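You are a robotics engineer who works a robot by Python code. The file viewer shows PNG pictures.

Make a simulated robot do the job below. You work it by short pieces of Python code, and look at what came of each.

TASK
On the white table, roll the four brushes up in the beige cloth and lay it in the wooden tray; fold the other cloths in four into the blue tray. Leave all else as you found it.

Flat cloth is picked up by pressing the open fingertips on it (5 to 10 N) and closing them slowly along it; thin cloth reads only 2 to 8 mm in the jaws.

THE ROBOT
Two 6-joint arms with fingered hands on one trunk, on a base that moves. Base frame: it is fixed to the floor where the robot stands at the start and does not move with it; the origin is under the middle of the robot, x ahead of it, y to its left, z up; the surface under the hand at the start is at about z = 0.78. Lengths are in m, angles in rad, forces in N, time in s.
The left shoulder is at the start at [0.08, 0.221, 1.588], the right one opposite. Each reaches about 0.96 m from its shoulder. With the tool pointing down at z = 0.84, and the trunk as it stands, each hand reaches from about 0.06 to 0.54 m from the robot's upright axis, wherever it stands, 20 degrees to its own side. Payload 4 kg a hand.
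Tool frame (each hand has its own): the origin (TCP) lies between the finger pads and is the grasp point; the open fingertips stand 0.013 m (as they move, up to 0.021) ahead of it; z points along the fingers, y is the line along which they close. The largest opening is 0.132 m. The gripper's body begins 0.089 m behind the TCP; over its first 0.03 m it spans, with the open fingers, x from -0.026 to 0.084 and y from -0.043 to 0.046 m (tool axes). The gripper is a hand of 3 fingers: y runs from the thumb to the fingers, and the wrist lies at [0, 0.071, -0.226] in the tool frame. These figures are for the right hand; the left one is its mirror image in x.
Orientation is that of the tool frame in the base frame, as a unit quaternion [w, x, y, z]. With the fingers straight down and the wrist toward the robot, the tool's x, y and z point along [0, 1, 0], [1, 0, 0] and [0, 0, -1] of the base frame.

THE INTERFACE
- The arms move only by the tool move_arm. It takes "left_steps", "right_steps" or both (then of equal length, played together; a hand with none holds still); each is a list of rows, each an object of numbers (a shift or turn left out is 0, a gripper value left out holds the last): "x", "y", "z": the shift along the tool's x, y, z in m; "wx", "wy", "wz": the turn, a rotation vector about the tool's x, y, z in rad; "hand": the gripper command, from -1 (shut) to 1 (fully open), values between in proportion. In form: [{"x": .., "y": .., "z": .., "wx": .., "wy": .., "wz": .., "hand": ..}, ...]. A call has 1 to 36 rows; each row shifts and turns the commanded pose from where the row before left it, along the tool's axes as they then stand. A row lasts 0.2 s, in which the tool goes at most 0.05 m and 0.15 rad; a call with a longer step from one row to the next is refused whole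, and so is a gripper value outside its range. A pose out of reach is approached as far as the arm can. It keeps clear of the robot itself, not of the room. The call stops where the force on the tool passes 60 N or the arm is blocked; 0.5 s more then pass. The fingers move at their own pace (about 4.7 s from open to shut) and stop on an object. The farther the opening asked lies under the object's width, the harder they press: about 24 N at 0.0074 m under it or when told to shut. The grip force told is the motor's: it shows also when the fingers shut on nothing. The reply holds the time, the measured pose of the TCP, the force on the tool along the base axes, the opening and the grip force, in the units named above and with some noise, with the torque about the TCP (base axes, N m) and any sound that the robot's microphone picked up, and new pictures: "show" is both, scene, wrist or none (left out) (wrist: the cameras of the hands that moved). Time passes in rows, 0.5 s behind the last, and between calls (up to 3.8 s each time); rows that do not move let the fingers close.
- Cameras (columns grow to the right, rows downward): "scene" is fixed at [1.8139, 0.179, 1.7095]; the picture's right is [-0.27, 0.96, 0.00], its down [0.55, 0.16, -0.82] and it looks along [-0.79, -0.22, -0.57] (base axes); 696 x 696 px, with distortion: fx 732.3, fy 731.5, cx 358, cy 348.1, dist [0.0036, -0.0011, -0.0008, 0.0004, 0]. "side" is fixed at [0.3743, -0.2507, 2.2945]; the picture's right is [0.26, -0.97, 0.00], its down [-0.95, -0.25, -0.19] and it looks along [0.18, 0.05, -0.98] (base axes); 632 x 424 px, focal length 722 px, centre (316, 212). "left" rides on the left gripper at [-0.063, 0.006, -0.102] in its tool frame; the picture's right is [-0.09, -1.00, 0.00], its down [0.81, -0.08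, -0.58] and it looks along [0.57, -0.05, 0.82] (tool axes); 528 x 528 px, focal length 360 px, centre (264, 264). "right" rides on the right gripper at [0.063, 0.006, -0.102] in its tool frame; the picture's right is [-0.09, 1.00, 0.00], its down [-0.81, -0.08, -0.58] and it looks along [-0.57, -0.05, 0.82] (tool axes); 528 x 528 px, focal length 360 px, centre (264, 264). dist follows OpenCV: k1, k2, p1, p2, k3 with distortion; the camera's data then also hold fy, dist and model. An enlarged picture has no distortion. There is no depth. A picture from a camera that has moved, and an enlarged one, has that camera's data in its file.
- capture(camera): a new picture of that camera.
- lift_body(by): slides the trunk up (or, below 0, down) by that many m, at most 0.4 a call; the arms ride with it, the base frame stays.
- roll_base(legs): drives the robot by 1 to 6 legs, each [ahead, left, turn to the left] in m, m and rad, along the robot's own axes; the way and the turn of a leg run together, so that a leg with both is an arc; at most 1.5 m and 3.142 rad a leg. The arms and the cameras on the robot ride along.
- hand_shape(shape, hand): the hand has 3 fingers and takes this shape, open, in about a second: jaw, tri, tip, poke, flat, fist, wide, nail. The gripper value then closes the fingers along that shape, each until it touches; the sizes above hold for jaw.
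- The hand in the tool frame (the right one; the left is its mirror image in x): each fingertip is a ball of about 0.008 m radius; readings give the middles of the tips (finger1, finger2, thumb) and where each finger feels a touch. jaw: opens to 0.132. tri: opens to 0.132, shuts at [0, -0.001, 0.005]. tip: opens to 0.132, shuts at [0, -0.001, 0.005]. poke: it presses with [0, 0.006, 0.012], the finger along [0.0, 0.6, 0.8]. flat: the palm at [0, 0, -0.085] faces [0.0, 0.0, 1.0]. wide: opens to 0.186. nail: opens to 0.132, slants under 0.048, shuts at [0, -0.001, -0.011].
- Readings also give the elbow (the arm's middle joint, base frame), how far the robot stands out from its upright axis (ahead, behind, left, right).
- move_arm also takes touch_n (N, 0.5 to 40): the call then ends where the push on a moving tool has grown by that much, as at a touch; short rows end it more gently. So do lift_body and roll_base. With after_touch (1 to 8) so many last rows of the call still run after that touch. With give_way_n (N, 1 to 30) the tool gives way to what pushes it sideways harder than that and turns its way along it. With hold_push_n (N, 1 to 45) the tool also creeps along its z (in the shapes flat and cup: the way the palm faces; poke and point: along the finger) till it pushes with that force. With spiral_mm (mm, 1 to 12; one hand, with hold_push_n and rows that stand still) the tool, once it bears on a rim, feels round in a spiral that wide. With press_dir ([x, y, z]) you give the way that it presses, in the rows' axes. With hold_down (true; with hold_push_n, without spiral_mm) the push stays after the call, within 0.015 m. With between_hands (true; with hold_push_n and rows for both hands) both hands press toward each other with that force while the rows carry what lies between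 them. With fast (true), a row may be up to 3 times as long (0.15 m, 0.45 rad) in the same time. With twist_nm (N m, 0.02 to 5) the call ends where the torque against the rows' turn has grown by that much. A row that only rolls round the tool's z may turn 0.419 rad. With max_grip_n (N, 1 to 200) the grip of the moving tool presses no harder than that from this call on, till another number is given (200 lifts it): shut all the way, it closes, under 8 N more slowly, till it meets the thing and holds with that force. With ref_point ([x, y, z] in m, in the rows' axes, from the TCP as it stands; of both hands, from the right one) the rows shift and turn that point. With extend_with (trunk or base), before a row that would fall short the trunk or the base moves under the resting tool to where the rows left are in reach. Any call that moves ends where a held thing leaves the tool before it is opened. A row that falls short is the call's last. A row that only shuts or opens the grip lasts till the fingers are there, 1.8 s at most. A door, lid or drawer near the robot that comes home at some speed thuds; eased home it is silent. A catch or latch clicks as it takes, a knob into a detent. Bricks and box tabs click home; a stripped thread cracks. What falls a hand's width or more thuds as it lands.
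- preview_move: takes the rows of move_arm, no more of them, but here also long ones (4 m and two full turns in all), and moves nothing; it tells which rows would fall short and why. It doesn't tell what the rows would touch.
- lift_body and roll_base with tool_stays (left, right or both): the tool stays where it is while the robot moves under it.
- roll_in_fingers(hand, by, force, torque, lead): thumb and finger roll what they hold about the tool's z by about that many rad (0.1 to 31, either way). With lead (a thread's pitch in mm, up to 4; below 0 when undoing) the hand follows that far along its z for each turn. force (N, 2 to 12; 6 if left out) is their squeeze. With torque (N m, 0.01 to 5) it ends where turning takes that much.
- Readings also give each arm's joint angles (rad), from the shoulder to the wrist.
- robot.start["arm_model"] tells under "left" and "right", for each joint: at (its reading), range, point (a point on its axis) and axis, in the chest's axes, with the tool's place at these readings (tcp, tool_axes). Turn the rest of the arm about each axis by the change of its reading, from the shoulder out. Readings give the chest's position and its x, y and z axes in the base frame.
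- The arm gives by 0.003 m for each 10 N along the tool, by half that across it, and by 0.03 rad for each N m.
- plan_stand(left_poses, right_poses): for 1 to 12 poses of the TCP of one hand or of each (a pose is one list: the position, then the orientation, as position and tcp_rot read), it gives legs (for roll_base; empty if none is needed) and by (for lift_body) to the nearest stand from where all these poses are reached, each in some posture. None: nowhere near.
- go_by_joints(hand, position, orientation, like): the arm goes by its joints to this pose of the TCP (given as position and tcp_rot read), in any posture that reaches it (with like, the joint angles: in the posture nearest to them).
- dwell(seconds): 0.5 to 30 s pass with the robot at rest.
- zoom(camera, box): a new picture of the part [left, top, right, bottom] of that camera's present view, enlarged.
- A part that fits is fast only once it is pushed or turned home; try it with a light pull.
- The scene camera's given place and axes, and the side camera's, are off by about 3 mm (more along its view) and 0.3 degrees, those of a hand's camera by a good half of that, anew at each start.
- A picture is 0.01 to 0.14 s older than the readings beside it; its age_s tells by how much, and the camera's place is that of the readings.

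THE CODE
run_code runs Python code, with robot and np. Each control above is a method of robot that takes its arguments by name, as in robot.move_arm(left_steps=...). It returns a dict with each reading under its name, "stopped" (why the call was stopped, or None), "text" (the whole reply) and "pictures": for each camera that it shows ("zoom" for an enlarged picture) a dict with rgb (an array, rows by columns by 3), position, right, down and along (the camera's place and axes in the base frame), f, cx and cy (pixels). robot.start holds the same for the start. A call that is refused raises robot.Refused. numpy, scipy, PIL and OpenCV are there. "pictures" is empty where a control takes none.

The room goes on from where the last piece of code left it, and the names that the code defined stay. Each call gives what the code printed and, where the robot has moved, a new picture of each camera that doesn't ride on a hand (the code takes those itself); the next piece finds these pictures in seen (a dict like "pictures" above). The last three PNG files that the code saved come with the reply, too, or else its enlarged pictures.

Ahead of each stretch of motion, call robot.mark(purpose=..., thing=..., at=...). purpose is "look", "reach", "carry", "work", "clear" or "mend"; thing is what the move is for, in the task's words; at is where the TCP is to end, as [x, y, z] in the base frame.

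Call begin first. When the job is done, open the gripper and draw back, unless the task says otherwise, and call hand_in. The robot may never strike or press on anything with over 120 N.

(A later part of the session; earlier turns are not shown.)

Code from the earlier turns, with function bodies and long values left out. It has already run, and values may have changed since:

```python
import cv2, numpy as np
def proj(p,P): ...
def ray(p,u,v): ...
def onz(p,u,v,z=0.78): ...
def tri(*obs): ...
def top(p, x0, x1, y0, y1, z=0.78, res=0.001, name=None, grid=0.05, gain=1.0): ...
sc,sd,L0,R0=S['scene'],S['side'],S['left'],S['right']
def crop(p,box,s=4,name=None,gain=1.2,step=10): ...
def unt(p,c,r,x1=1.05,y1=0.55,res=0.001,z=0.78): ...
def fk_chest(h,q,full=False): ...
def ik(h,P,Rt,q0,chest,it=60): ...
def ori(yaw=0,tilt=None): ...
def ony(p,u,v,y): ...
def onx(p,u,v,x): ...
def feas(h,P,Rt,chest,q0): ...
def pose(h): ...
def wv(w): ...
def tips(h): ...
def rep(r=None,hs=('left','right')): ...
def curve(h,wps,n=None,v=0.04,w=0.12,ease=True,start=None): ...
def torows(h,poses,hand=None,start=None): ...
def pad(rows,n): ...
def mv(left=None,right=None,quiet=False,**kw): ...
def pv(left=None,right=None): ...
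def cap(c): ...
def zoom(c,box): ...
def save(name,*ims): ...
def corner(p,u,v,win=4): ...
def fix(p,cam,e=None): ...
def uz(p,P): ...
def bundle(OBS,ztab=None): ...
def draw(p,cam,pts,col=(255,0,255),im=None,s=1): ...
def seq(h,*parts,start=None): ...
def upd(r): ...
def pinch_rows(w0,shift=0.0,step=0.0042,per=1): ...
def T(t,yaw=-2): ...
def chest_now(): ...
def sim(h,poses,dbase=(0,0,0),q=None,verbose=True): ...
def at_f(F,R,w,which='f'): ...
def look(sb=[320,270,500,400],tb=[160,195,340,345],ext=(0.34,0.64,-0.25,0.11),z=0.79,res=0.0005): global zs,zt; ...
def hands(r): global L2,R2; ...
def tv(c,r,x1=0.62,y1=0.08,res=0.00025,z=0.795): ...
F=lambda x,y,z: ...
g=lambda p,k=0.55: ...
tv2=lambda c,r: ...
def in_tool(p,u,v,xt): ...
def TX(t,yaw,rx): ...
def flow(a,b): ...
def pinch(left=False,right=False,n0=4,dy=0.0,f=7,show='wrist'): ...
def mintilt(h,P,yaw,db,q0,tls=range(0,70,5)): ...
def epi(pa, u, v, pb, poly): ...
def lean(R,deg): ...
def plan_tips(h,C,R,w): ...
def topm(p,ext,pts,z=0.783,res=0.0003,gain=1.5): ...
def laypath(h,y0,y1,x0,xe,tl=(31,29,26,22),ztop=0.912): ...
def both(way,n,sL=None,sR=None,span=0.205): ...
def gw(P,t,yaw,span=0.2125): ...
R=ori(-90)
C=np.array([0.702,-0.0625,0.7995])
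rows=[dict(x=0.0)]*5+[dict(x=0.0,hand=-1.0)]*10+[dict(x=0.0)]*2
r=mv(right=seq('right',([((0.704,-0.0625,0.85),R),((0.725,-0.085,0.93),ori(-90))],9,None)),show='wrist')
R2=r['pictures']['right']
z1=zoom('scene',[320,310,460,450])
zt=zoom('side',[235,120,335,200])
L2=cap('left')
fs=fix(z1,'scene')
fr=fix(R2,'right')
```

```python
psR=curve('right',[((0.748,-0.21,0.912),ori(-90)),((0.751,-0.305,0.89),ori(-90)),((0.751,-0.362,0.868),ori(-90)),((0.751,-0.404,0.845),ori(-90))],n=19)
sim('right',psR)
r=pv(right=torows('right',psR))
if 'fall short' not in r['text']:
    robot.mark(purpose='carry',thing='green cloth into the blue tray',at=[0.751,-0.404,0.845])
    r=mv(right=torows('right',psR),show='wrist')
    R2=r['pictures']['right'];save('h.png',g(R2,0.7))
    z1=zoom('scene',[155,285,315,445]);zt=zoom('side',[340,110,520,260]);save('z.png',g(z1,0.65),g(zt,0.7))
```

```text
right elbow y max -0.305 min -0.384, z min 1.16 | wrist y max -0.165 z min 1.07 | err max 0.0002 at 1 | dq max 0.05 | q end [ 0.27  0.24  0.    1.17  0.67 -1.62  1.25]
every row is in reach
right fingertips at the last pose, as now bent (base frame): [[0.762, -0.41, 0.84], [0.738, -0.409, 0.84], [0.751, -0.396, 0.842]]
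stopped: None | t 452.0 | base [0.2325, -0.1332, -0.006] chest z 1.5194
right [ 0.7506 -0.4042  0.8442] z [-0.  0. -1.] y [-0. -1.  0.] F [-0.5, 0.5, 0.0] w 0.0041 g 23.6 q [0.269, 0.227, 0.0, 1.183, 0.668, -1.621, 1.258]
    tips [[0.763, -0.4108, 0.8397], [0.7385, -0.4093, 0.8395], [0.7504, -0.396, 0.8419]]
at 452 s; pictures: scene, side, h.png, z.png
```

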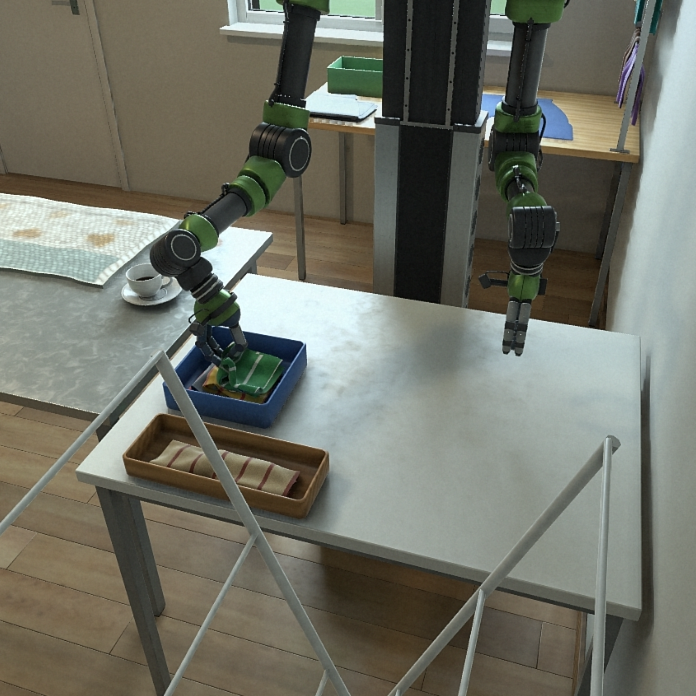

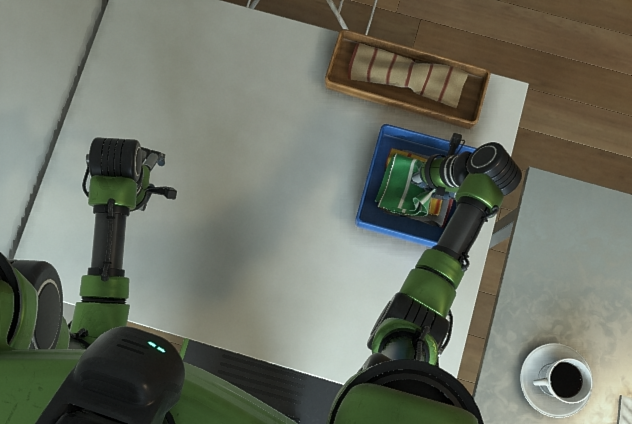

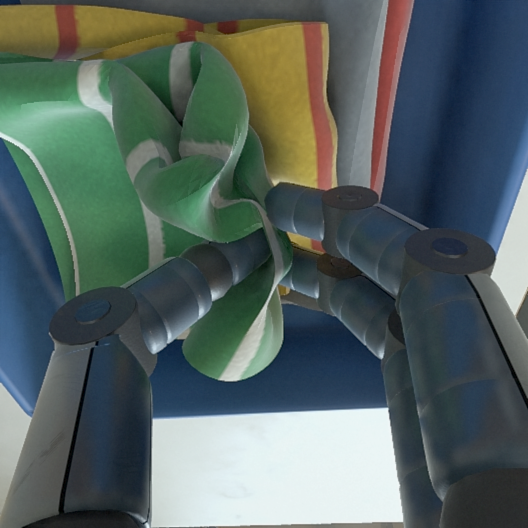

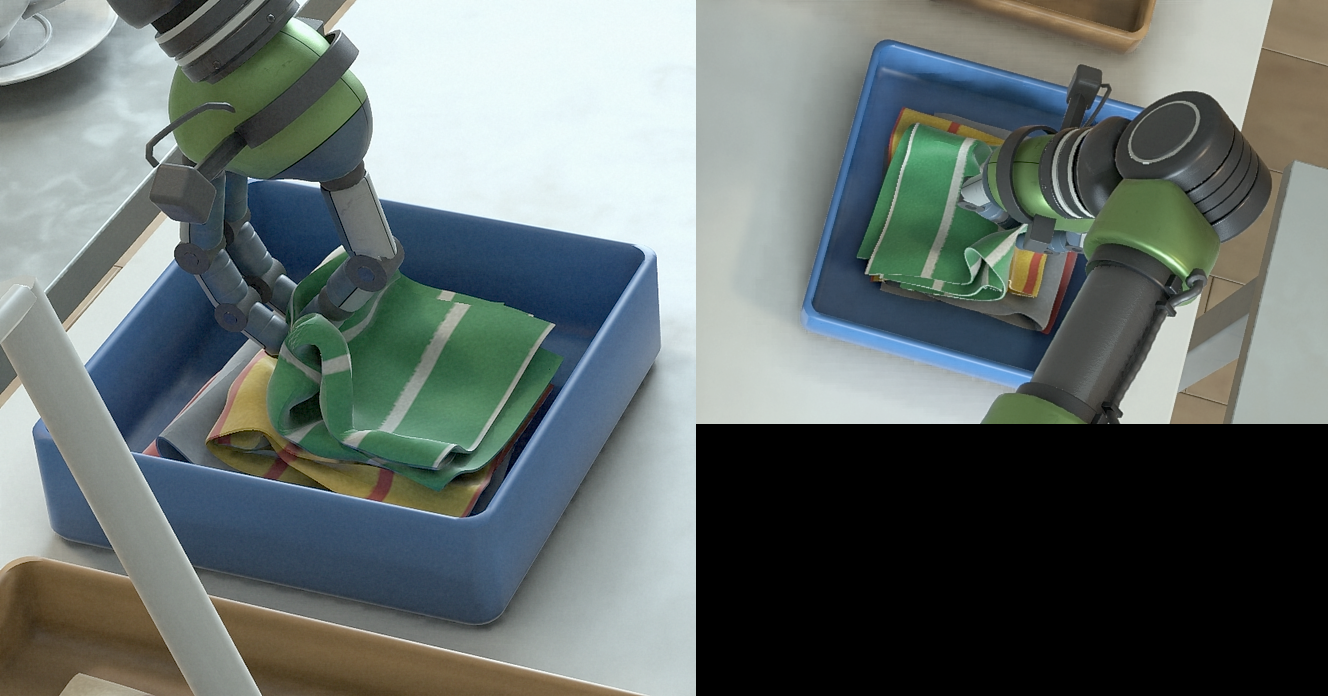

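```python
R=ori(-90,[22,0,0])
rows=seq('right',([((0.751,-0.408,0.848),R)],4,None),([((0.751,-0.404,0.852),R)],3,wv(0.034)),([((0.751,-0.425,0.866),ori(-90,[12,0,0])),((0.75,-0.435,0.905),ori(-90,[2,0,0]))],6,None))
r=pv(right=rows)
if 'fall short' not in r['text']:
    robot.mark(purpose='clear',thing='green cloth',at=[0.75,-0.435,0.905])
    r=mv(right=rows,show='wrist')
    R2=r['pictures']['right'];save('h.png',g(R2,0.7))
    z1=zoom('scene',[155,285,315,445]);zt=zoom('side',[340,110,520,260]);save('z.png',g(z1,0.65),g(zt,0.7))
```

```text
every row is in reach
right fingertips at the last pose, as now bent (base frame): [[0.762, -0.441, 0.9], [0.738, -0.44, 0.9], [0.75, -0.427, 0.903]]
stopped: None | t 455.1 | base [0.2325, -0.1332, -0.006] chest z 1.5194
right [ 0.7497 -0.435   0.9045] z [ 0.01  0.04 -1.  ] y [ 0.   -1.   -0.04] F [-0.9, -0.4, -0.5] w 0.0337 g 0.1 q [0.353, 0.225, 0.0, 1.356, 0.707, -1.813, 1.297]
    tips [[0.762, -0.46, 0.8987], [0.738, -0.4605, 0.8991], [0.7491, -0.4089, 0.9014]]
at 455 s; pictures: scene, side, h.png, z.png
```

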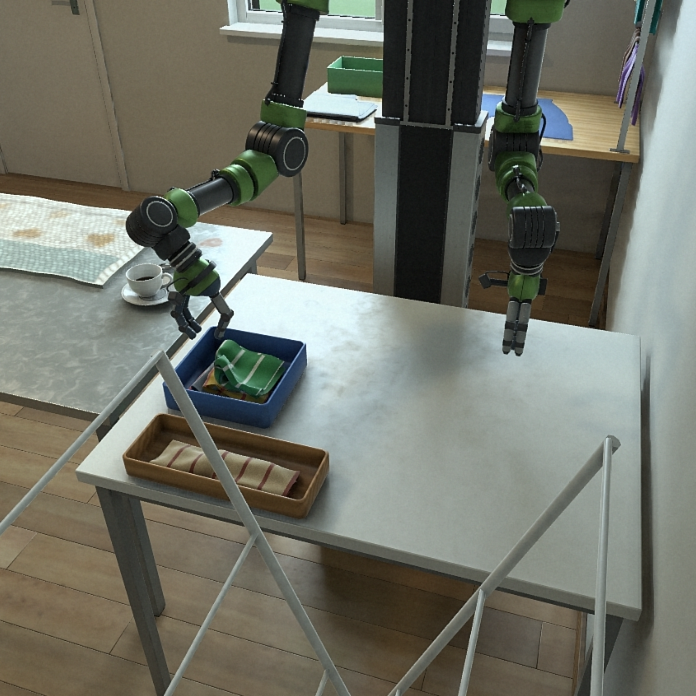

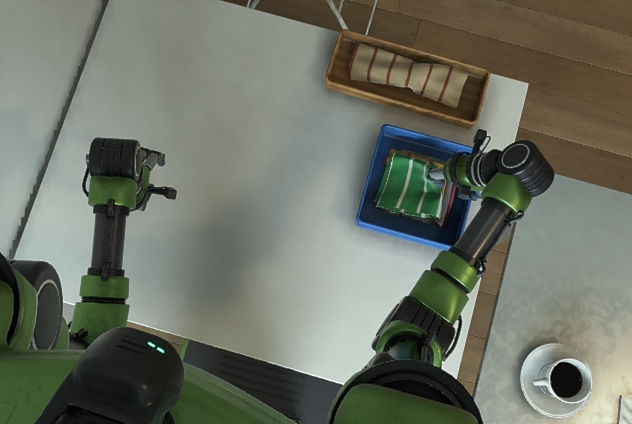

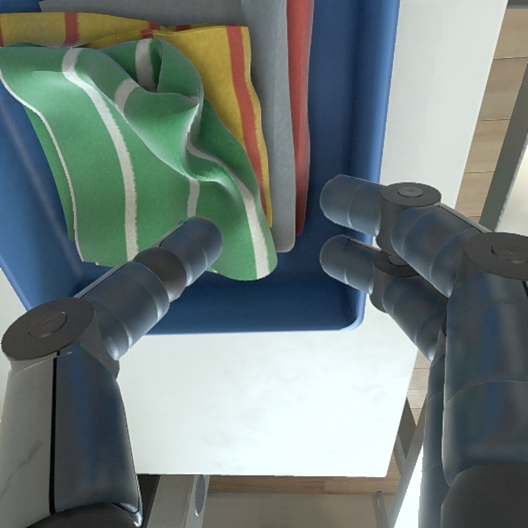

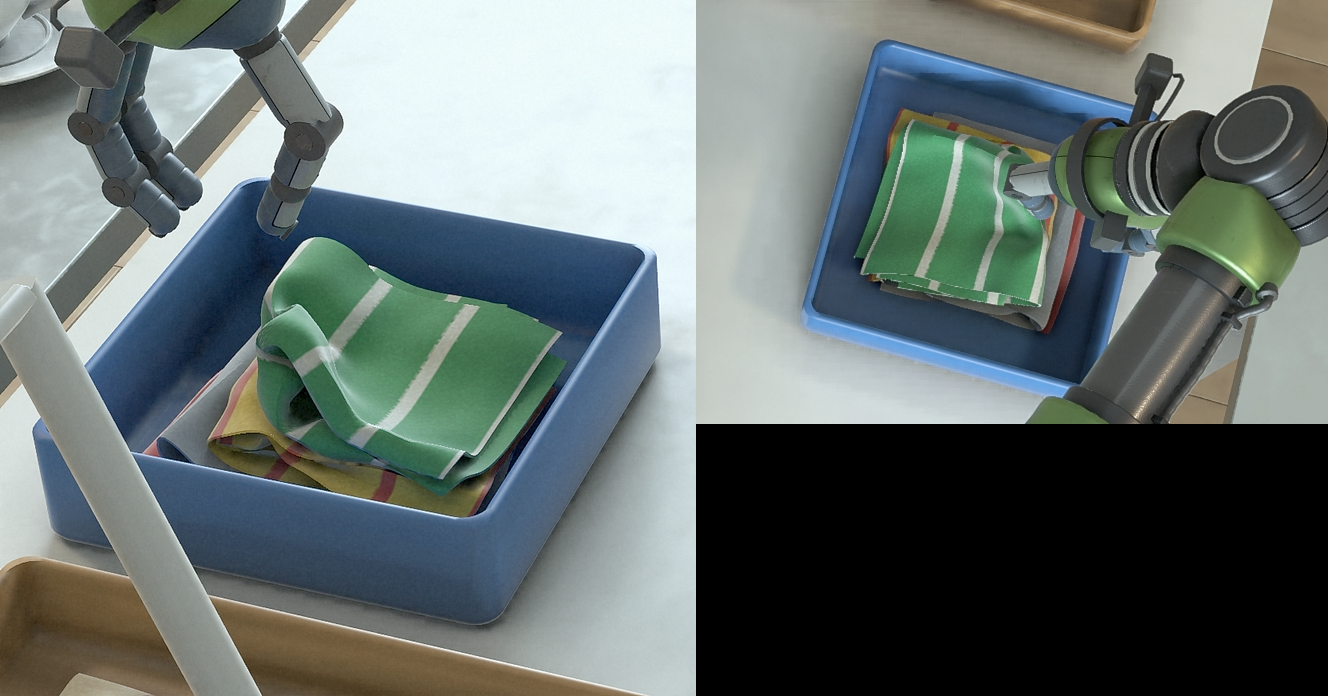

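```python
fs=fix(z1,'scene');ft=fix(zt,'side');fr=fix(R2,'right')
print('far peak',tri((fs,297,305),(fr,195,100)))
print('near end',tri((fs,315,238),(fr,262,279),(ft,343,305)))
print('top corner near',tri((fs,560,332),(ft,166,272)))
print('top corner far',tri((fs,463,450),(ft,214,122)))
print('far base',tri((fs,275,425),(fr,175,42)))
for yw in (0,-15,-30):
  for z in (0.875,0.85,0.82):
    print(yw,z,mintilt('right',(0.75,-0.40,z),yw,(0,0,0),[0.1,0.4,0,0.9,0.0,-1.8,0.0],range(0,30,2)))
```

```text
far peak (array([ 0.7822, -0.4007,  0.8673]), [0.011191526087738641, 0.011191526087738633])
near end (array([ 0.6933, -0.4256,  0.8482]), [0.002676544440313454, 0.00184439411570462, 0.003621002667266557])
top corner near (array([ 0.6922, -0.301 ,  0.8154]), [0.00021204490900813693, 0.00021204490900792662])
top corner far (array([ 0.8073, -0.305 ,  0.8314]), [0.002429941604365737, 0.0024299416043659576])
far base (array([ 0.8063, -0.3949,  0.8244]), [0.0006515063260174082, 0.0006515063260176468])
0 0.875 (18, np.float64(-0.362), [0.1, 0.16, 0.0, 1.39, -0.05, -1.93, -0.12])
0 0.85 (10, np.float64(-0.365), [0.1, 0.27, 0.0, 1.16, -0.06, -1.95, -0.11])
0 0.82 (0, np.float64(-0.371), [0.09, 0.48, 0.0, 0.72, -0.07, -1.9, -0.09])
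-15 0.875 (18, np.float64(-0.366), [0.15, 0.16, 0.0, 1.39, 0.12, -1.94, 0.1])
-15 0.85 (10, np.float64(-0.37), [0.14, 0.27, 0.0, 1.16, 0.1, -1.95, 0.12])
-15 0.82 (0, np.float64(-0.378), [0.12, 0.48, 0.0, 0.73, 0.09, -1.9, 0.13])
-30 0.875 (14, np.float64(-0.371), [0.18, 0.2, 0.0, 1.34, 0.27, -1.96, 0.34])
-30 0.85 (8, np.float64(-0.376), [0.17, 0.29, 0.0, 1.13, 0.26, -1.94, 0.35])
-30 0.82 (0, np.float64(-0.384), [0.16, 0.45, 0.0, 0.76, 0.24, -1.88, 0.35])
at 455 s; pictures: none, as the robot has not moved
```

```python
R=ori(-90)
rows=seq('right',([((0.775,-0.385,0.895),R),((0.783,-0.366,0.868),R)],7,-1.0),([((0.783,-0.395,0.862),R),((0.783,-0.412,0.845),R),((0.783,-0.416,0.828),R)],7,None))
r=pv(right=rows)
if 'fall short' not in r['text']:
    robot.mark(purpose='work',thing='green cloth: press the fold flat',at=[0.783,-0.416,0.82])
    r=mv(right=rows)
    r=mv(right=[dict(x=0.0)]*7,hold_push_n=6,show='wrist');Ra=r['pictures']['right']
    za=zoom('scene',[155,285,315,445])
    robot.mark(purpose='clear',thing='green cloth',at=[0.76,-0.42,0.895])
    P,_=pose('right')
    r=mv(right=seq('right',([(P+[0,-0.002,0.04],R),((0.76,-0.42,0.895),R)],6,None)),show='wrist')
    R2=r['pictures']['right'];save('h.png',g(Ra,0.7),g(R2,0.7))
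    z1=zoom('scene',[155,285,315,445]);zt=zoom('side',[340,110,520,260]);save('z.png',g(za,0.65),g(z1,0.65));save('y.png',g(zt,0.7))
```

```text
every row is in reach
right fingertips at the last pose, as now bent (base frame): [[0.795, -0.441, 0.823], [0.771, -0.441, 0.823], [0.783, -0.39, 0.824]]
stopped: None | t 458.2 | base [0.2325, -0.1332, -0.006] chest z 1.5194
right [ 0.783  -0.4163  0.8283] z [-0. -0. -1.] y [-0. -1.  0.] F [-0.5, -0.4, 1.2] w 0.0 g 24.0 q [0.274, 0.36, 0.0, 0.944, 0.663, -1.541, 1.189]
    tips [[0.7947, -0.4206, 0.8244], [0.7714, -0.4195, 0.8239], [0.7834, -0.418, 0.8274]]
stopped: None | t 460.6 | base [0.2325, -0.1332, -0.006] chest z 1.5195
right [ 0.7832 -0.4163  0.8213] z [-0. -0. -1.] y [-0. -1.  0.] F [-0.9, -0.1, 1.9] w 0.0 g 23.5 q [0.272, 0.372, 0.0, 0.904, 0.663, -1.517, 1.171]
    tips [[0.7949, -0.4206, 0.8174], [0.7716, -0.4195, 0.8168], [0.7836, -0.418, 0.8204]]
stopped: None | t 462.4 | base [0.2324, -0.1332, -0.006] chest z 1.5194
right [ 0.7594 -0.4202  0.8945] z [-0.01  0.01 -1.  ] y [-0.   -1.   -0.01] F [-0.9, -0.3, -0.5] w 0.0 g 3.4 q [0.298, 0.239, 0.0, 1.316, 0.677, -1.758, 1.326]
    tips [[0.7706, -0.4253, 0.8885], [0.748, -0.4246, 0.8894], [0.7596, -0.4182, 0.8923]]
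at 462 s; pictures: scene, side, h.png, z.png, y.png
```

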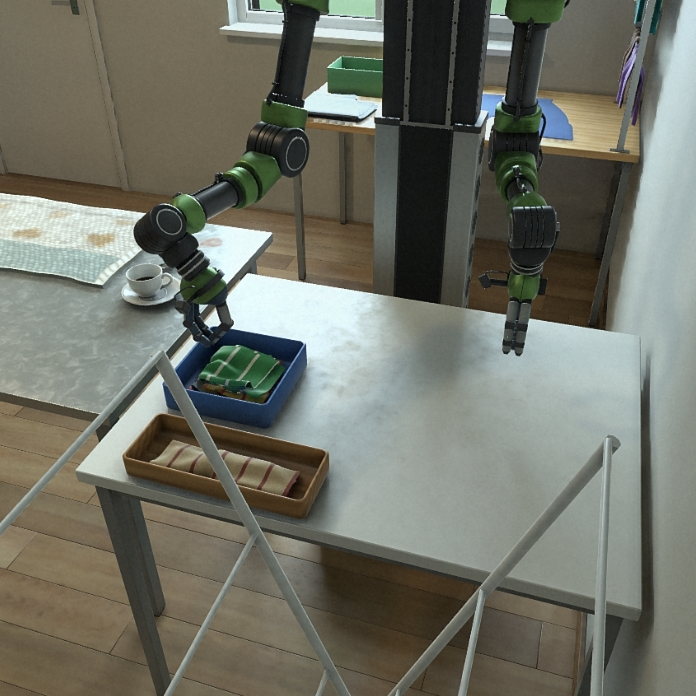

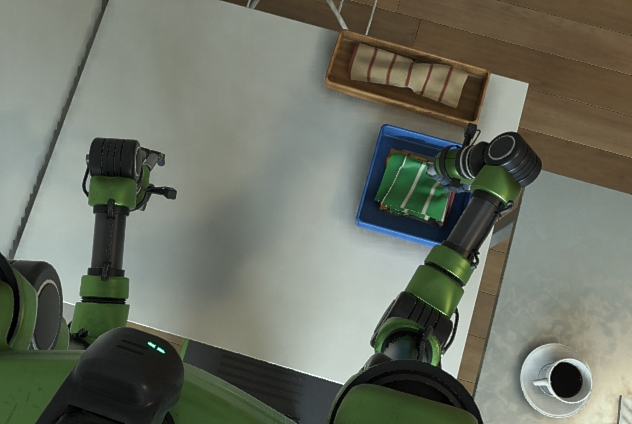

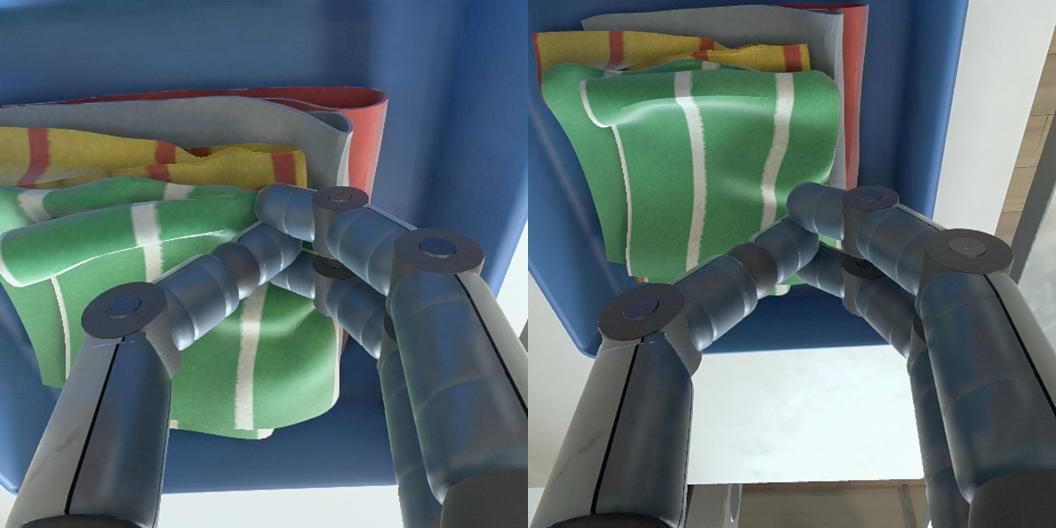

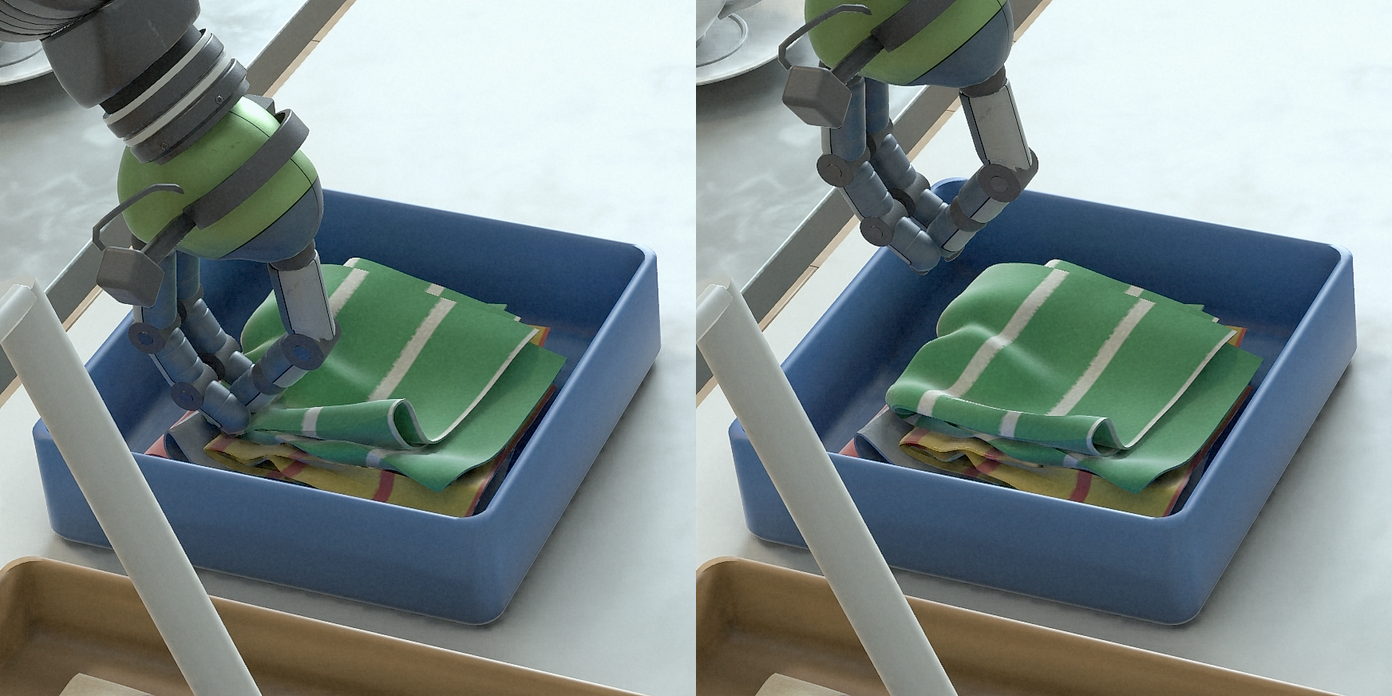

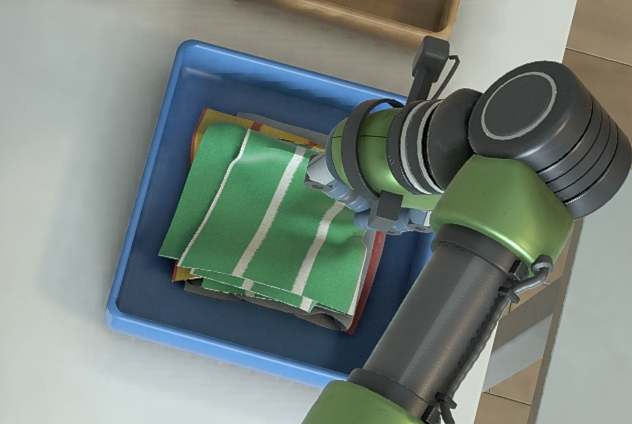

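```python
zs=zoom('scene',[190,330,300,440]);zt=zoom('side',[365,140,475,230]);fs=fix(zs,'scene');ft=fix(zt,'side')
save('a.png',crop(zs,[0,0,696,696],1,gain=1.3,step=25),crop(zt,[0,0,zt['rgb'].shape[1],zt['rgb'].shape[0]],1,gain=1.5,step=25))
```

```text
at 462 s; pictures: a.png
```

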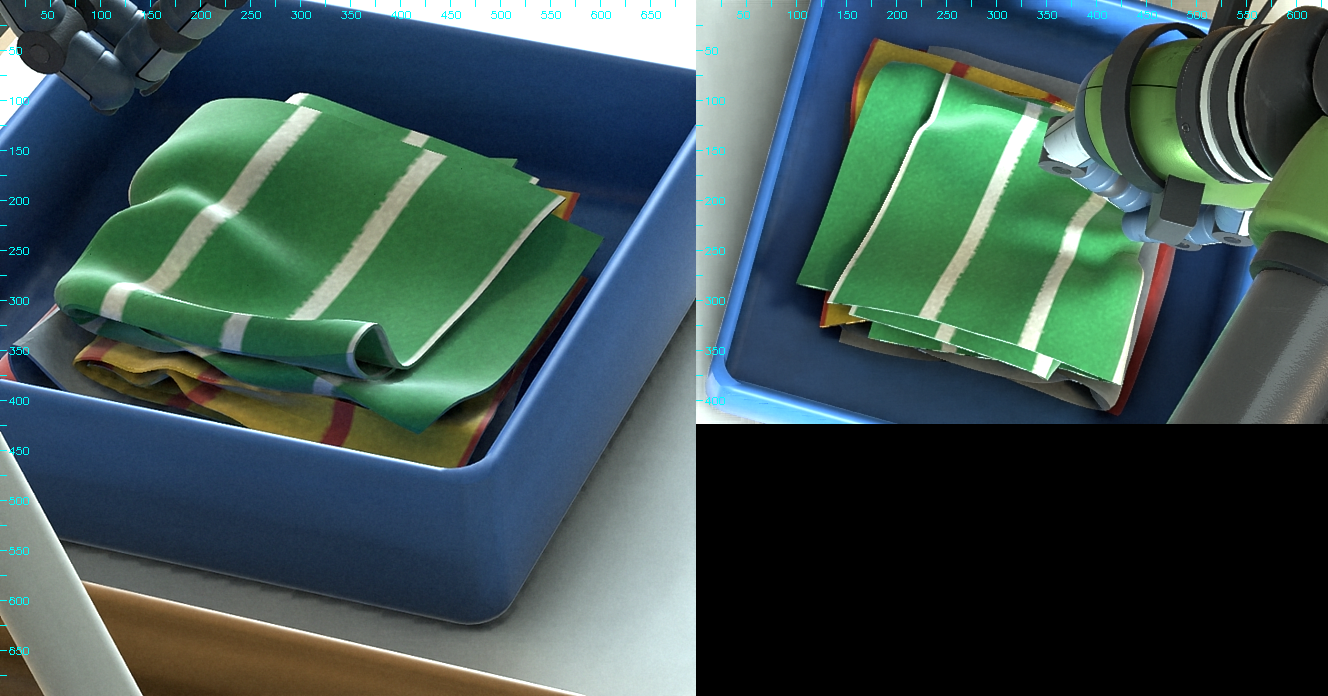

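```python
pts={}
for nm,a,b in [('top',(565,199),(131,301)),('2nd',(539,180),(153,313)),('4th',(517,160),(172,335)),('3rd',(602,236),(101,284)),('top far end',(350,365),(253,75)),('low far end',(418,432),(205,63)),('crease near',(215,98),(425,383))]:
    P,e=tri((fs,*a),(ft,*b));pts[nm]=P;print(nm,P,np.round(e,4))
import itertools
print([(a,b,round(float(np.linalg.norm(pts[a]-pts[b])),3)) for a,b in itertools.combinations(['top','2nd','3rd','4th'],2)],np.linalg.norm(pts['top far end']-pts['low far end']))
```

```text
top [ 0.6986 -0.3078  0.8183] [0.0006 0.0006]
2nd [ 0.6951 -0.3182  0.8214] [0.0004 0.0004]
4th [ 0.6876 -0.3287  0.822 ] [0.0005 0.0005]
3rd [ 0.7044 -0.2933  0.8105] [0.0006 0.0006]
top far end [ 0.8101 -0.3348  0.8287] [0.0001 0.0001]
low far end [ 0.8149 -0.3128  0.8111] [0.0006 0.0006]
crease near [ 0.6924 -0.4372  0.8292] [0.0032 0.0032]
[('top', '2nd', 0.011), ('top', '3rd', 0.017), ('top', '4th', 0.024), ('2nd', '3rd', 0.029), ('2nd', '4th', 0.013), ('3rd', '4th', 0.041)] 0.028553979399406317
at 462 s; pictures: none, as the robot has not moved
```

```python
psR=curve('right',[((0.72,-0.41,0.93),ori(-88,[0,-4,0])),((0.57,-0.36,0.95),ori(-80,[0,-14,0]))],n=12)
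psL=curve('left',[((0.59,0.12,0.94),T(34,0))],n=12)
sim('right',psR);sim('left',psL)
r=pv(left=torows('left',psL),right=torows('right',psR))
if 'fall short' not in r['text']:
    robot.mark(purpose='clear',thing='blue tray',at=[0.57,-0.36,0.95])
    r=mv(left=torows('left',psL,1.0),right=torows('right',psR,1.0))
    zs=zoom('scene',[100,310,350,560]);zt=zoom('side',[310,15,530,260]);save('z.png',g(zs,0.75),g(zt,0.75))
```

```text
right elbow y max -0.312 min -0.387, z min 1.14 | wrist y max -0.430 z min 1.13 | err max 0.0002 at 0 | dq max 0.10 | q end [ 0.34 -0.41  0.    2.12  0.7  -1.83  1.1 ]
left elbow y max 0.076 min 0.071, z min 1.15 | wrist y max 0.147 z min 1.13 | err max 0.0001 at 6 | dq max 0.03 | q end [ 0.15 -0.47  0.    2.15 -0.01 -1.78 -0.14]
right hand would fall short: row 12 (row 12: the arm would meet the robot's body; short by 0.006 m and 0.0 rad; the last pose is in reach with the trunk moved by 0.05 m; with extend_with the robot looks for a place from which the rows are in reach)
left fingertips at the last pose, as now bent (base frame): [[0.614, 0.108, 0.951], [0.615, 0.132, 0.952], [0.567, 0.12, 0.92]]
right fingertips at the last pose, as now bent (base frame): [[0.583, -0.363, 0.947], [0.56, -0.367, 0.942], [0.57, -0.358, 0.947]]
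at 462 s; pictures: scene, side
```

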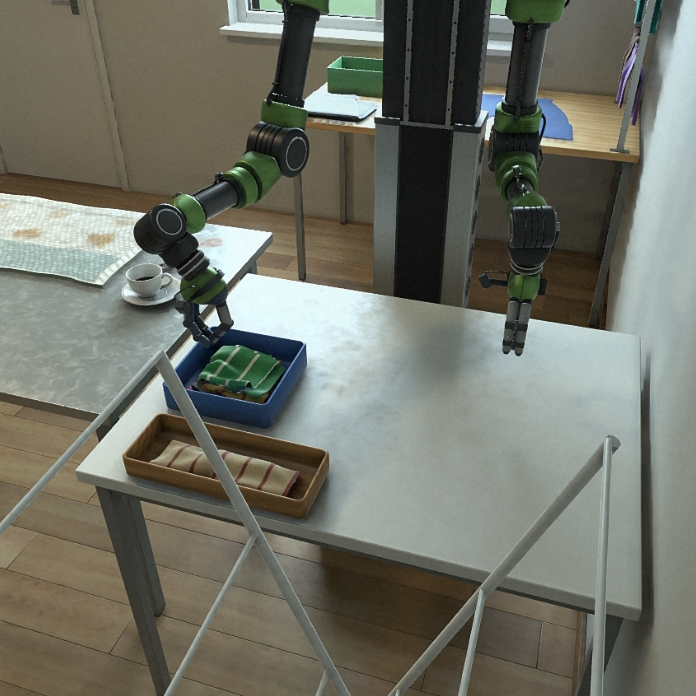

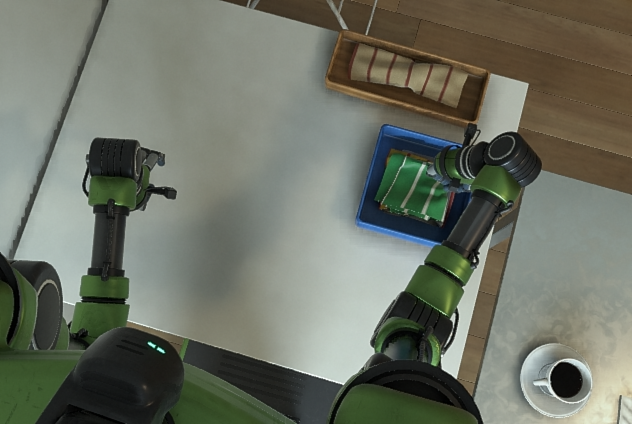

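```python
psR=curve('right',[((0.72,-0.40,0.93),ori(-89,[0,-2,0])),((0.56,-0.27,0.95),ori(-88,[0,-4,0]))],n=12)
sim('right',psR)
r=pv(left=torows('left',psL),right=torows('right',psR))
if 'fall short' not in r['text']:
    robot.mark(purpose='clear',thing='blue tray',at=[0.56,-0.27,0.95])
    r=mv(left=torows('left',psL,1.0),right=torows('right',psR,1.0))
    r=upd(robot.dwell(seconds=2.5));rep(r)
    zs=zoom('scene',[100,310,350,560]);zt=zoom('side',[310,15,530,260]);save('z.png',g(zs,0.75),g(zt,0.75))
```

```text
right elbow y max -0.344 min -0.386, z min 1.14 | wrist y max -0.341 z min 1.13 | err max 0.0000 at 9 | dq max 0.10 | q end [-0.05 -0.39  0.    2.12  0.7  -1.63  1.63]
every row is in reach
left fingertips at the last pose, as now bent (base frame): [[0.614, 0.108, 0.951], [0.615, 0.132, 0.952], [0.567, 0.12, 0.92]]
right fingertips at the last pose, as now bent (base frame): [[0.572, -0.275, 0.945], [0.548, -0.276, 0.943], [0.56, -0.268, 0.947]]
stopped: None | t 465.3 | base [0.2325, -0.1332, -0.006] chest z 1.5194
left [0.5887 0.12   0.9403] z [ 0.56 -0.   -0.83] y [0.83 0.01 0.56] F [0.1, 1.3, -0.1] w 0.1302 g 0.2 q [0.155, -0.48, 0.0, 2.154, -0.009, -1.773, -0.143]
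    tips [[0.6531, 0.109, 0.9783], [0.653, 0.1329, 0.9783], [0.5291, 0.1194, 0.8938]]
right [ 0.5594 -0.2705  0.9492] z [ 0.08 -0.01 -1.  ] y [ 0.04 -1.    0.01] F [-0.8, -0.2, 0.4] w 0.131 g 0.1 q [-0.054, -0.405, 0.0, 2.129, 0.691, -1.627, 1.623]
    tips [[0.5744, -0.3444, 0.9463], [0.551, -0.3444, 0.9441], [0.5566, -0.1959, 0.944]]
stopped: None | t 467.8 | base [0.2325, -0.1332, -0.006] chest z 1.5194
left [0.589  0.12   0.9402] z [ 0.56 -0.   -0.83] y [0.83 0.01 0.56] F [0.2, 1.3, -0.2] w 0.1302 g 0.0 q [0.155, -0.48, 0.0, 2.154, -0.009, -1.773, -0.145]
    tips [[0.6534, 0.109, 0.9782], [0.6533, 0.1329, 0.9782], [0.5294, 0.1194, 0.8937]]
right [ 0.5595 -0.2705  0.949 ] z [ 0.08 -0.   -1.  ] y [ 0.04 -1.    0.01] F [-0.3, -0.1, -0.1] w 0.131 g 0.0 q [-0.052, -0.403, 0.0, 2.128, 0.693, -1.628, 1.621]
    tips [[0.5745, -0.3444, 0.9458], [0.5511, -0.3444, 0.9436], [0.5567, -0.1959, 0.9441]]
at 468 s; pictures: scene, side, z.png
```

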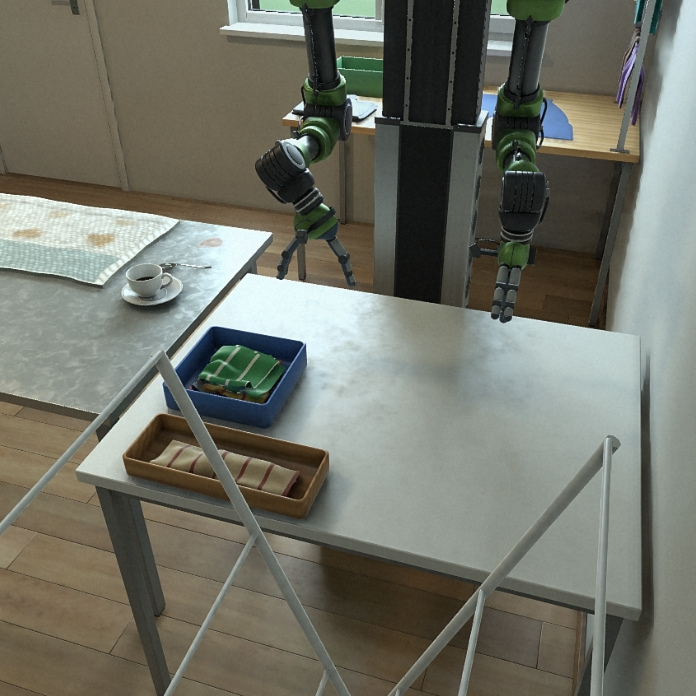

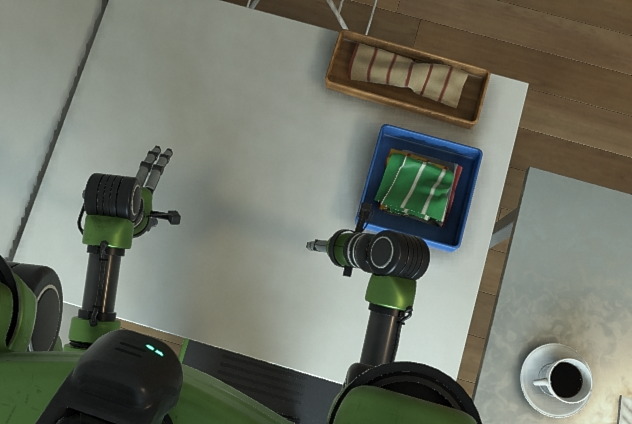

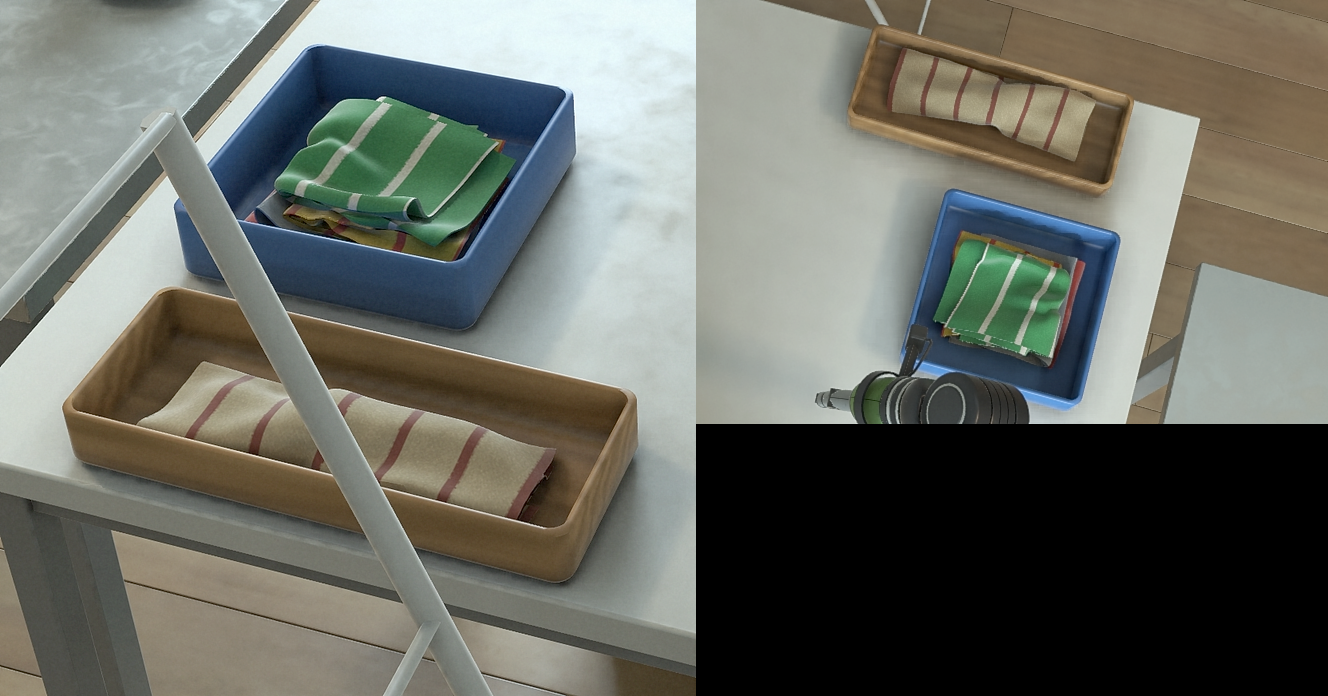

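```python
s2=cap('scene');d2=cap('side')
save('a.png',sc['rgb'],s2['rgb']);save('b.png',sd['rgb'],d2['rgb'])
```

```text
at 468 s; pictures: a.png, b.png
```

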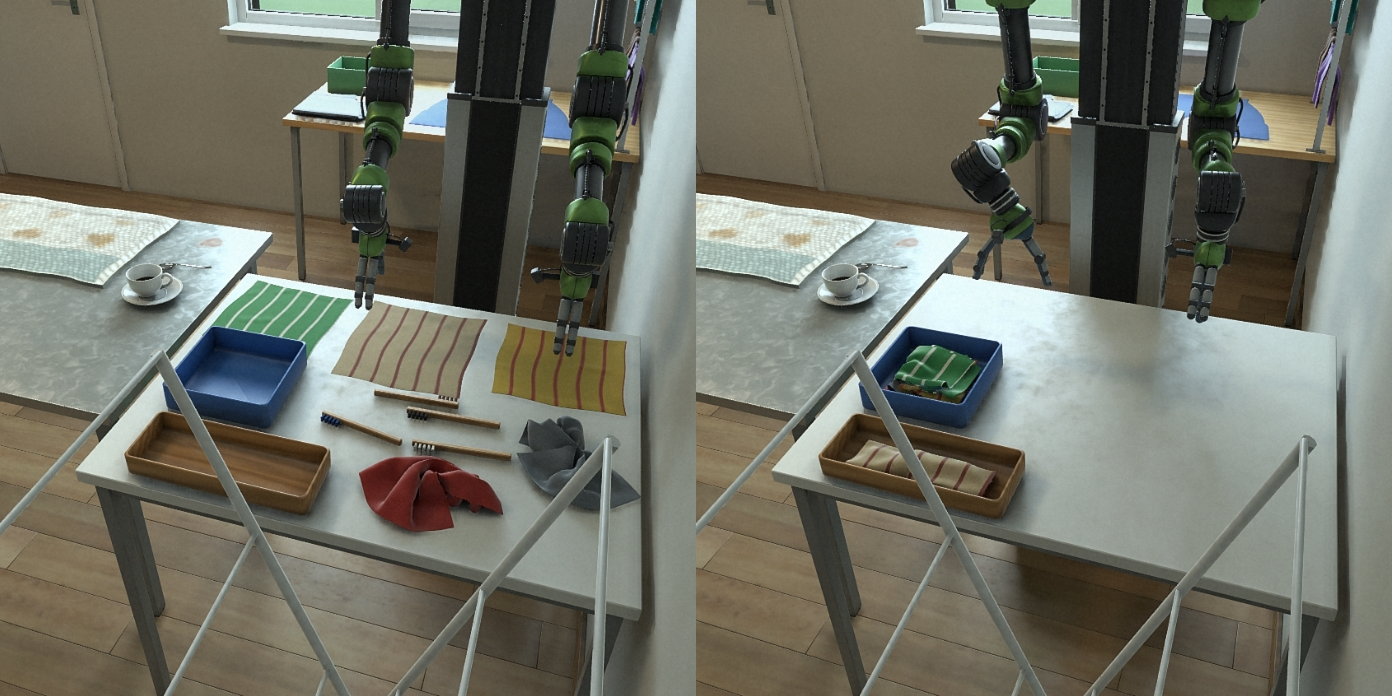

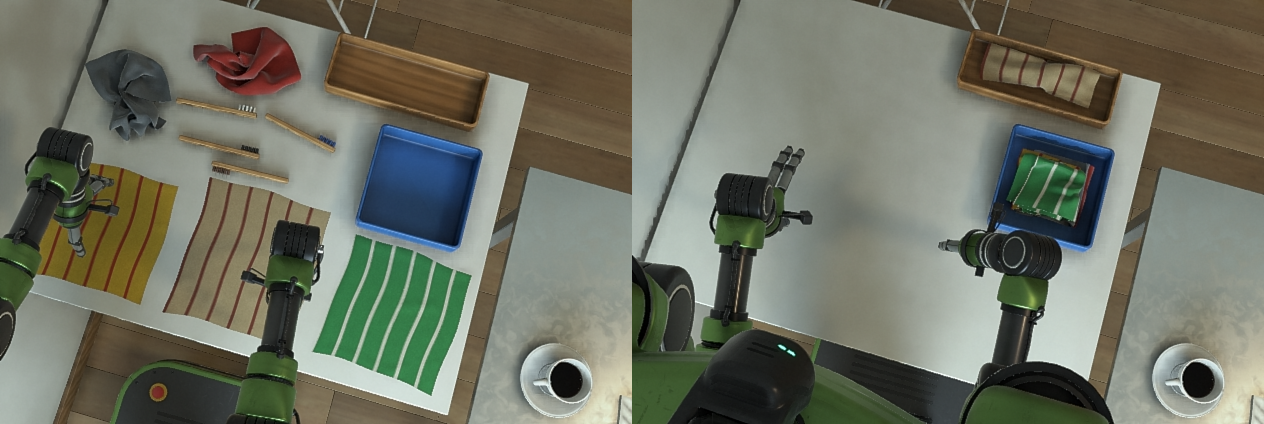

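Request:
hand_in()

```text
Handed in.
```

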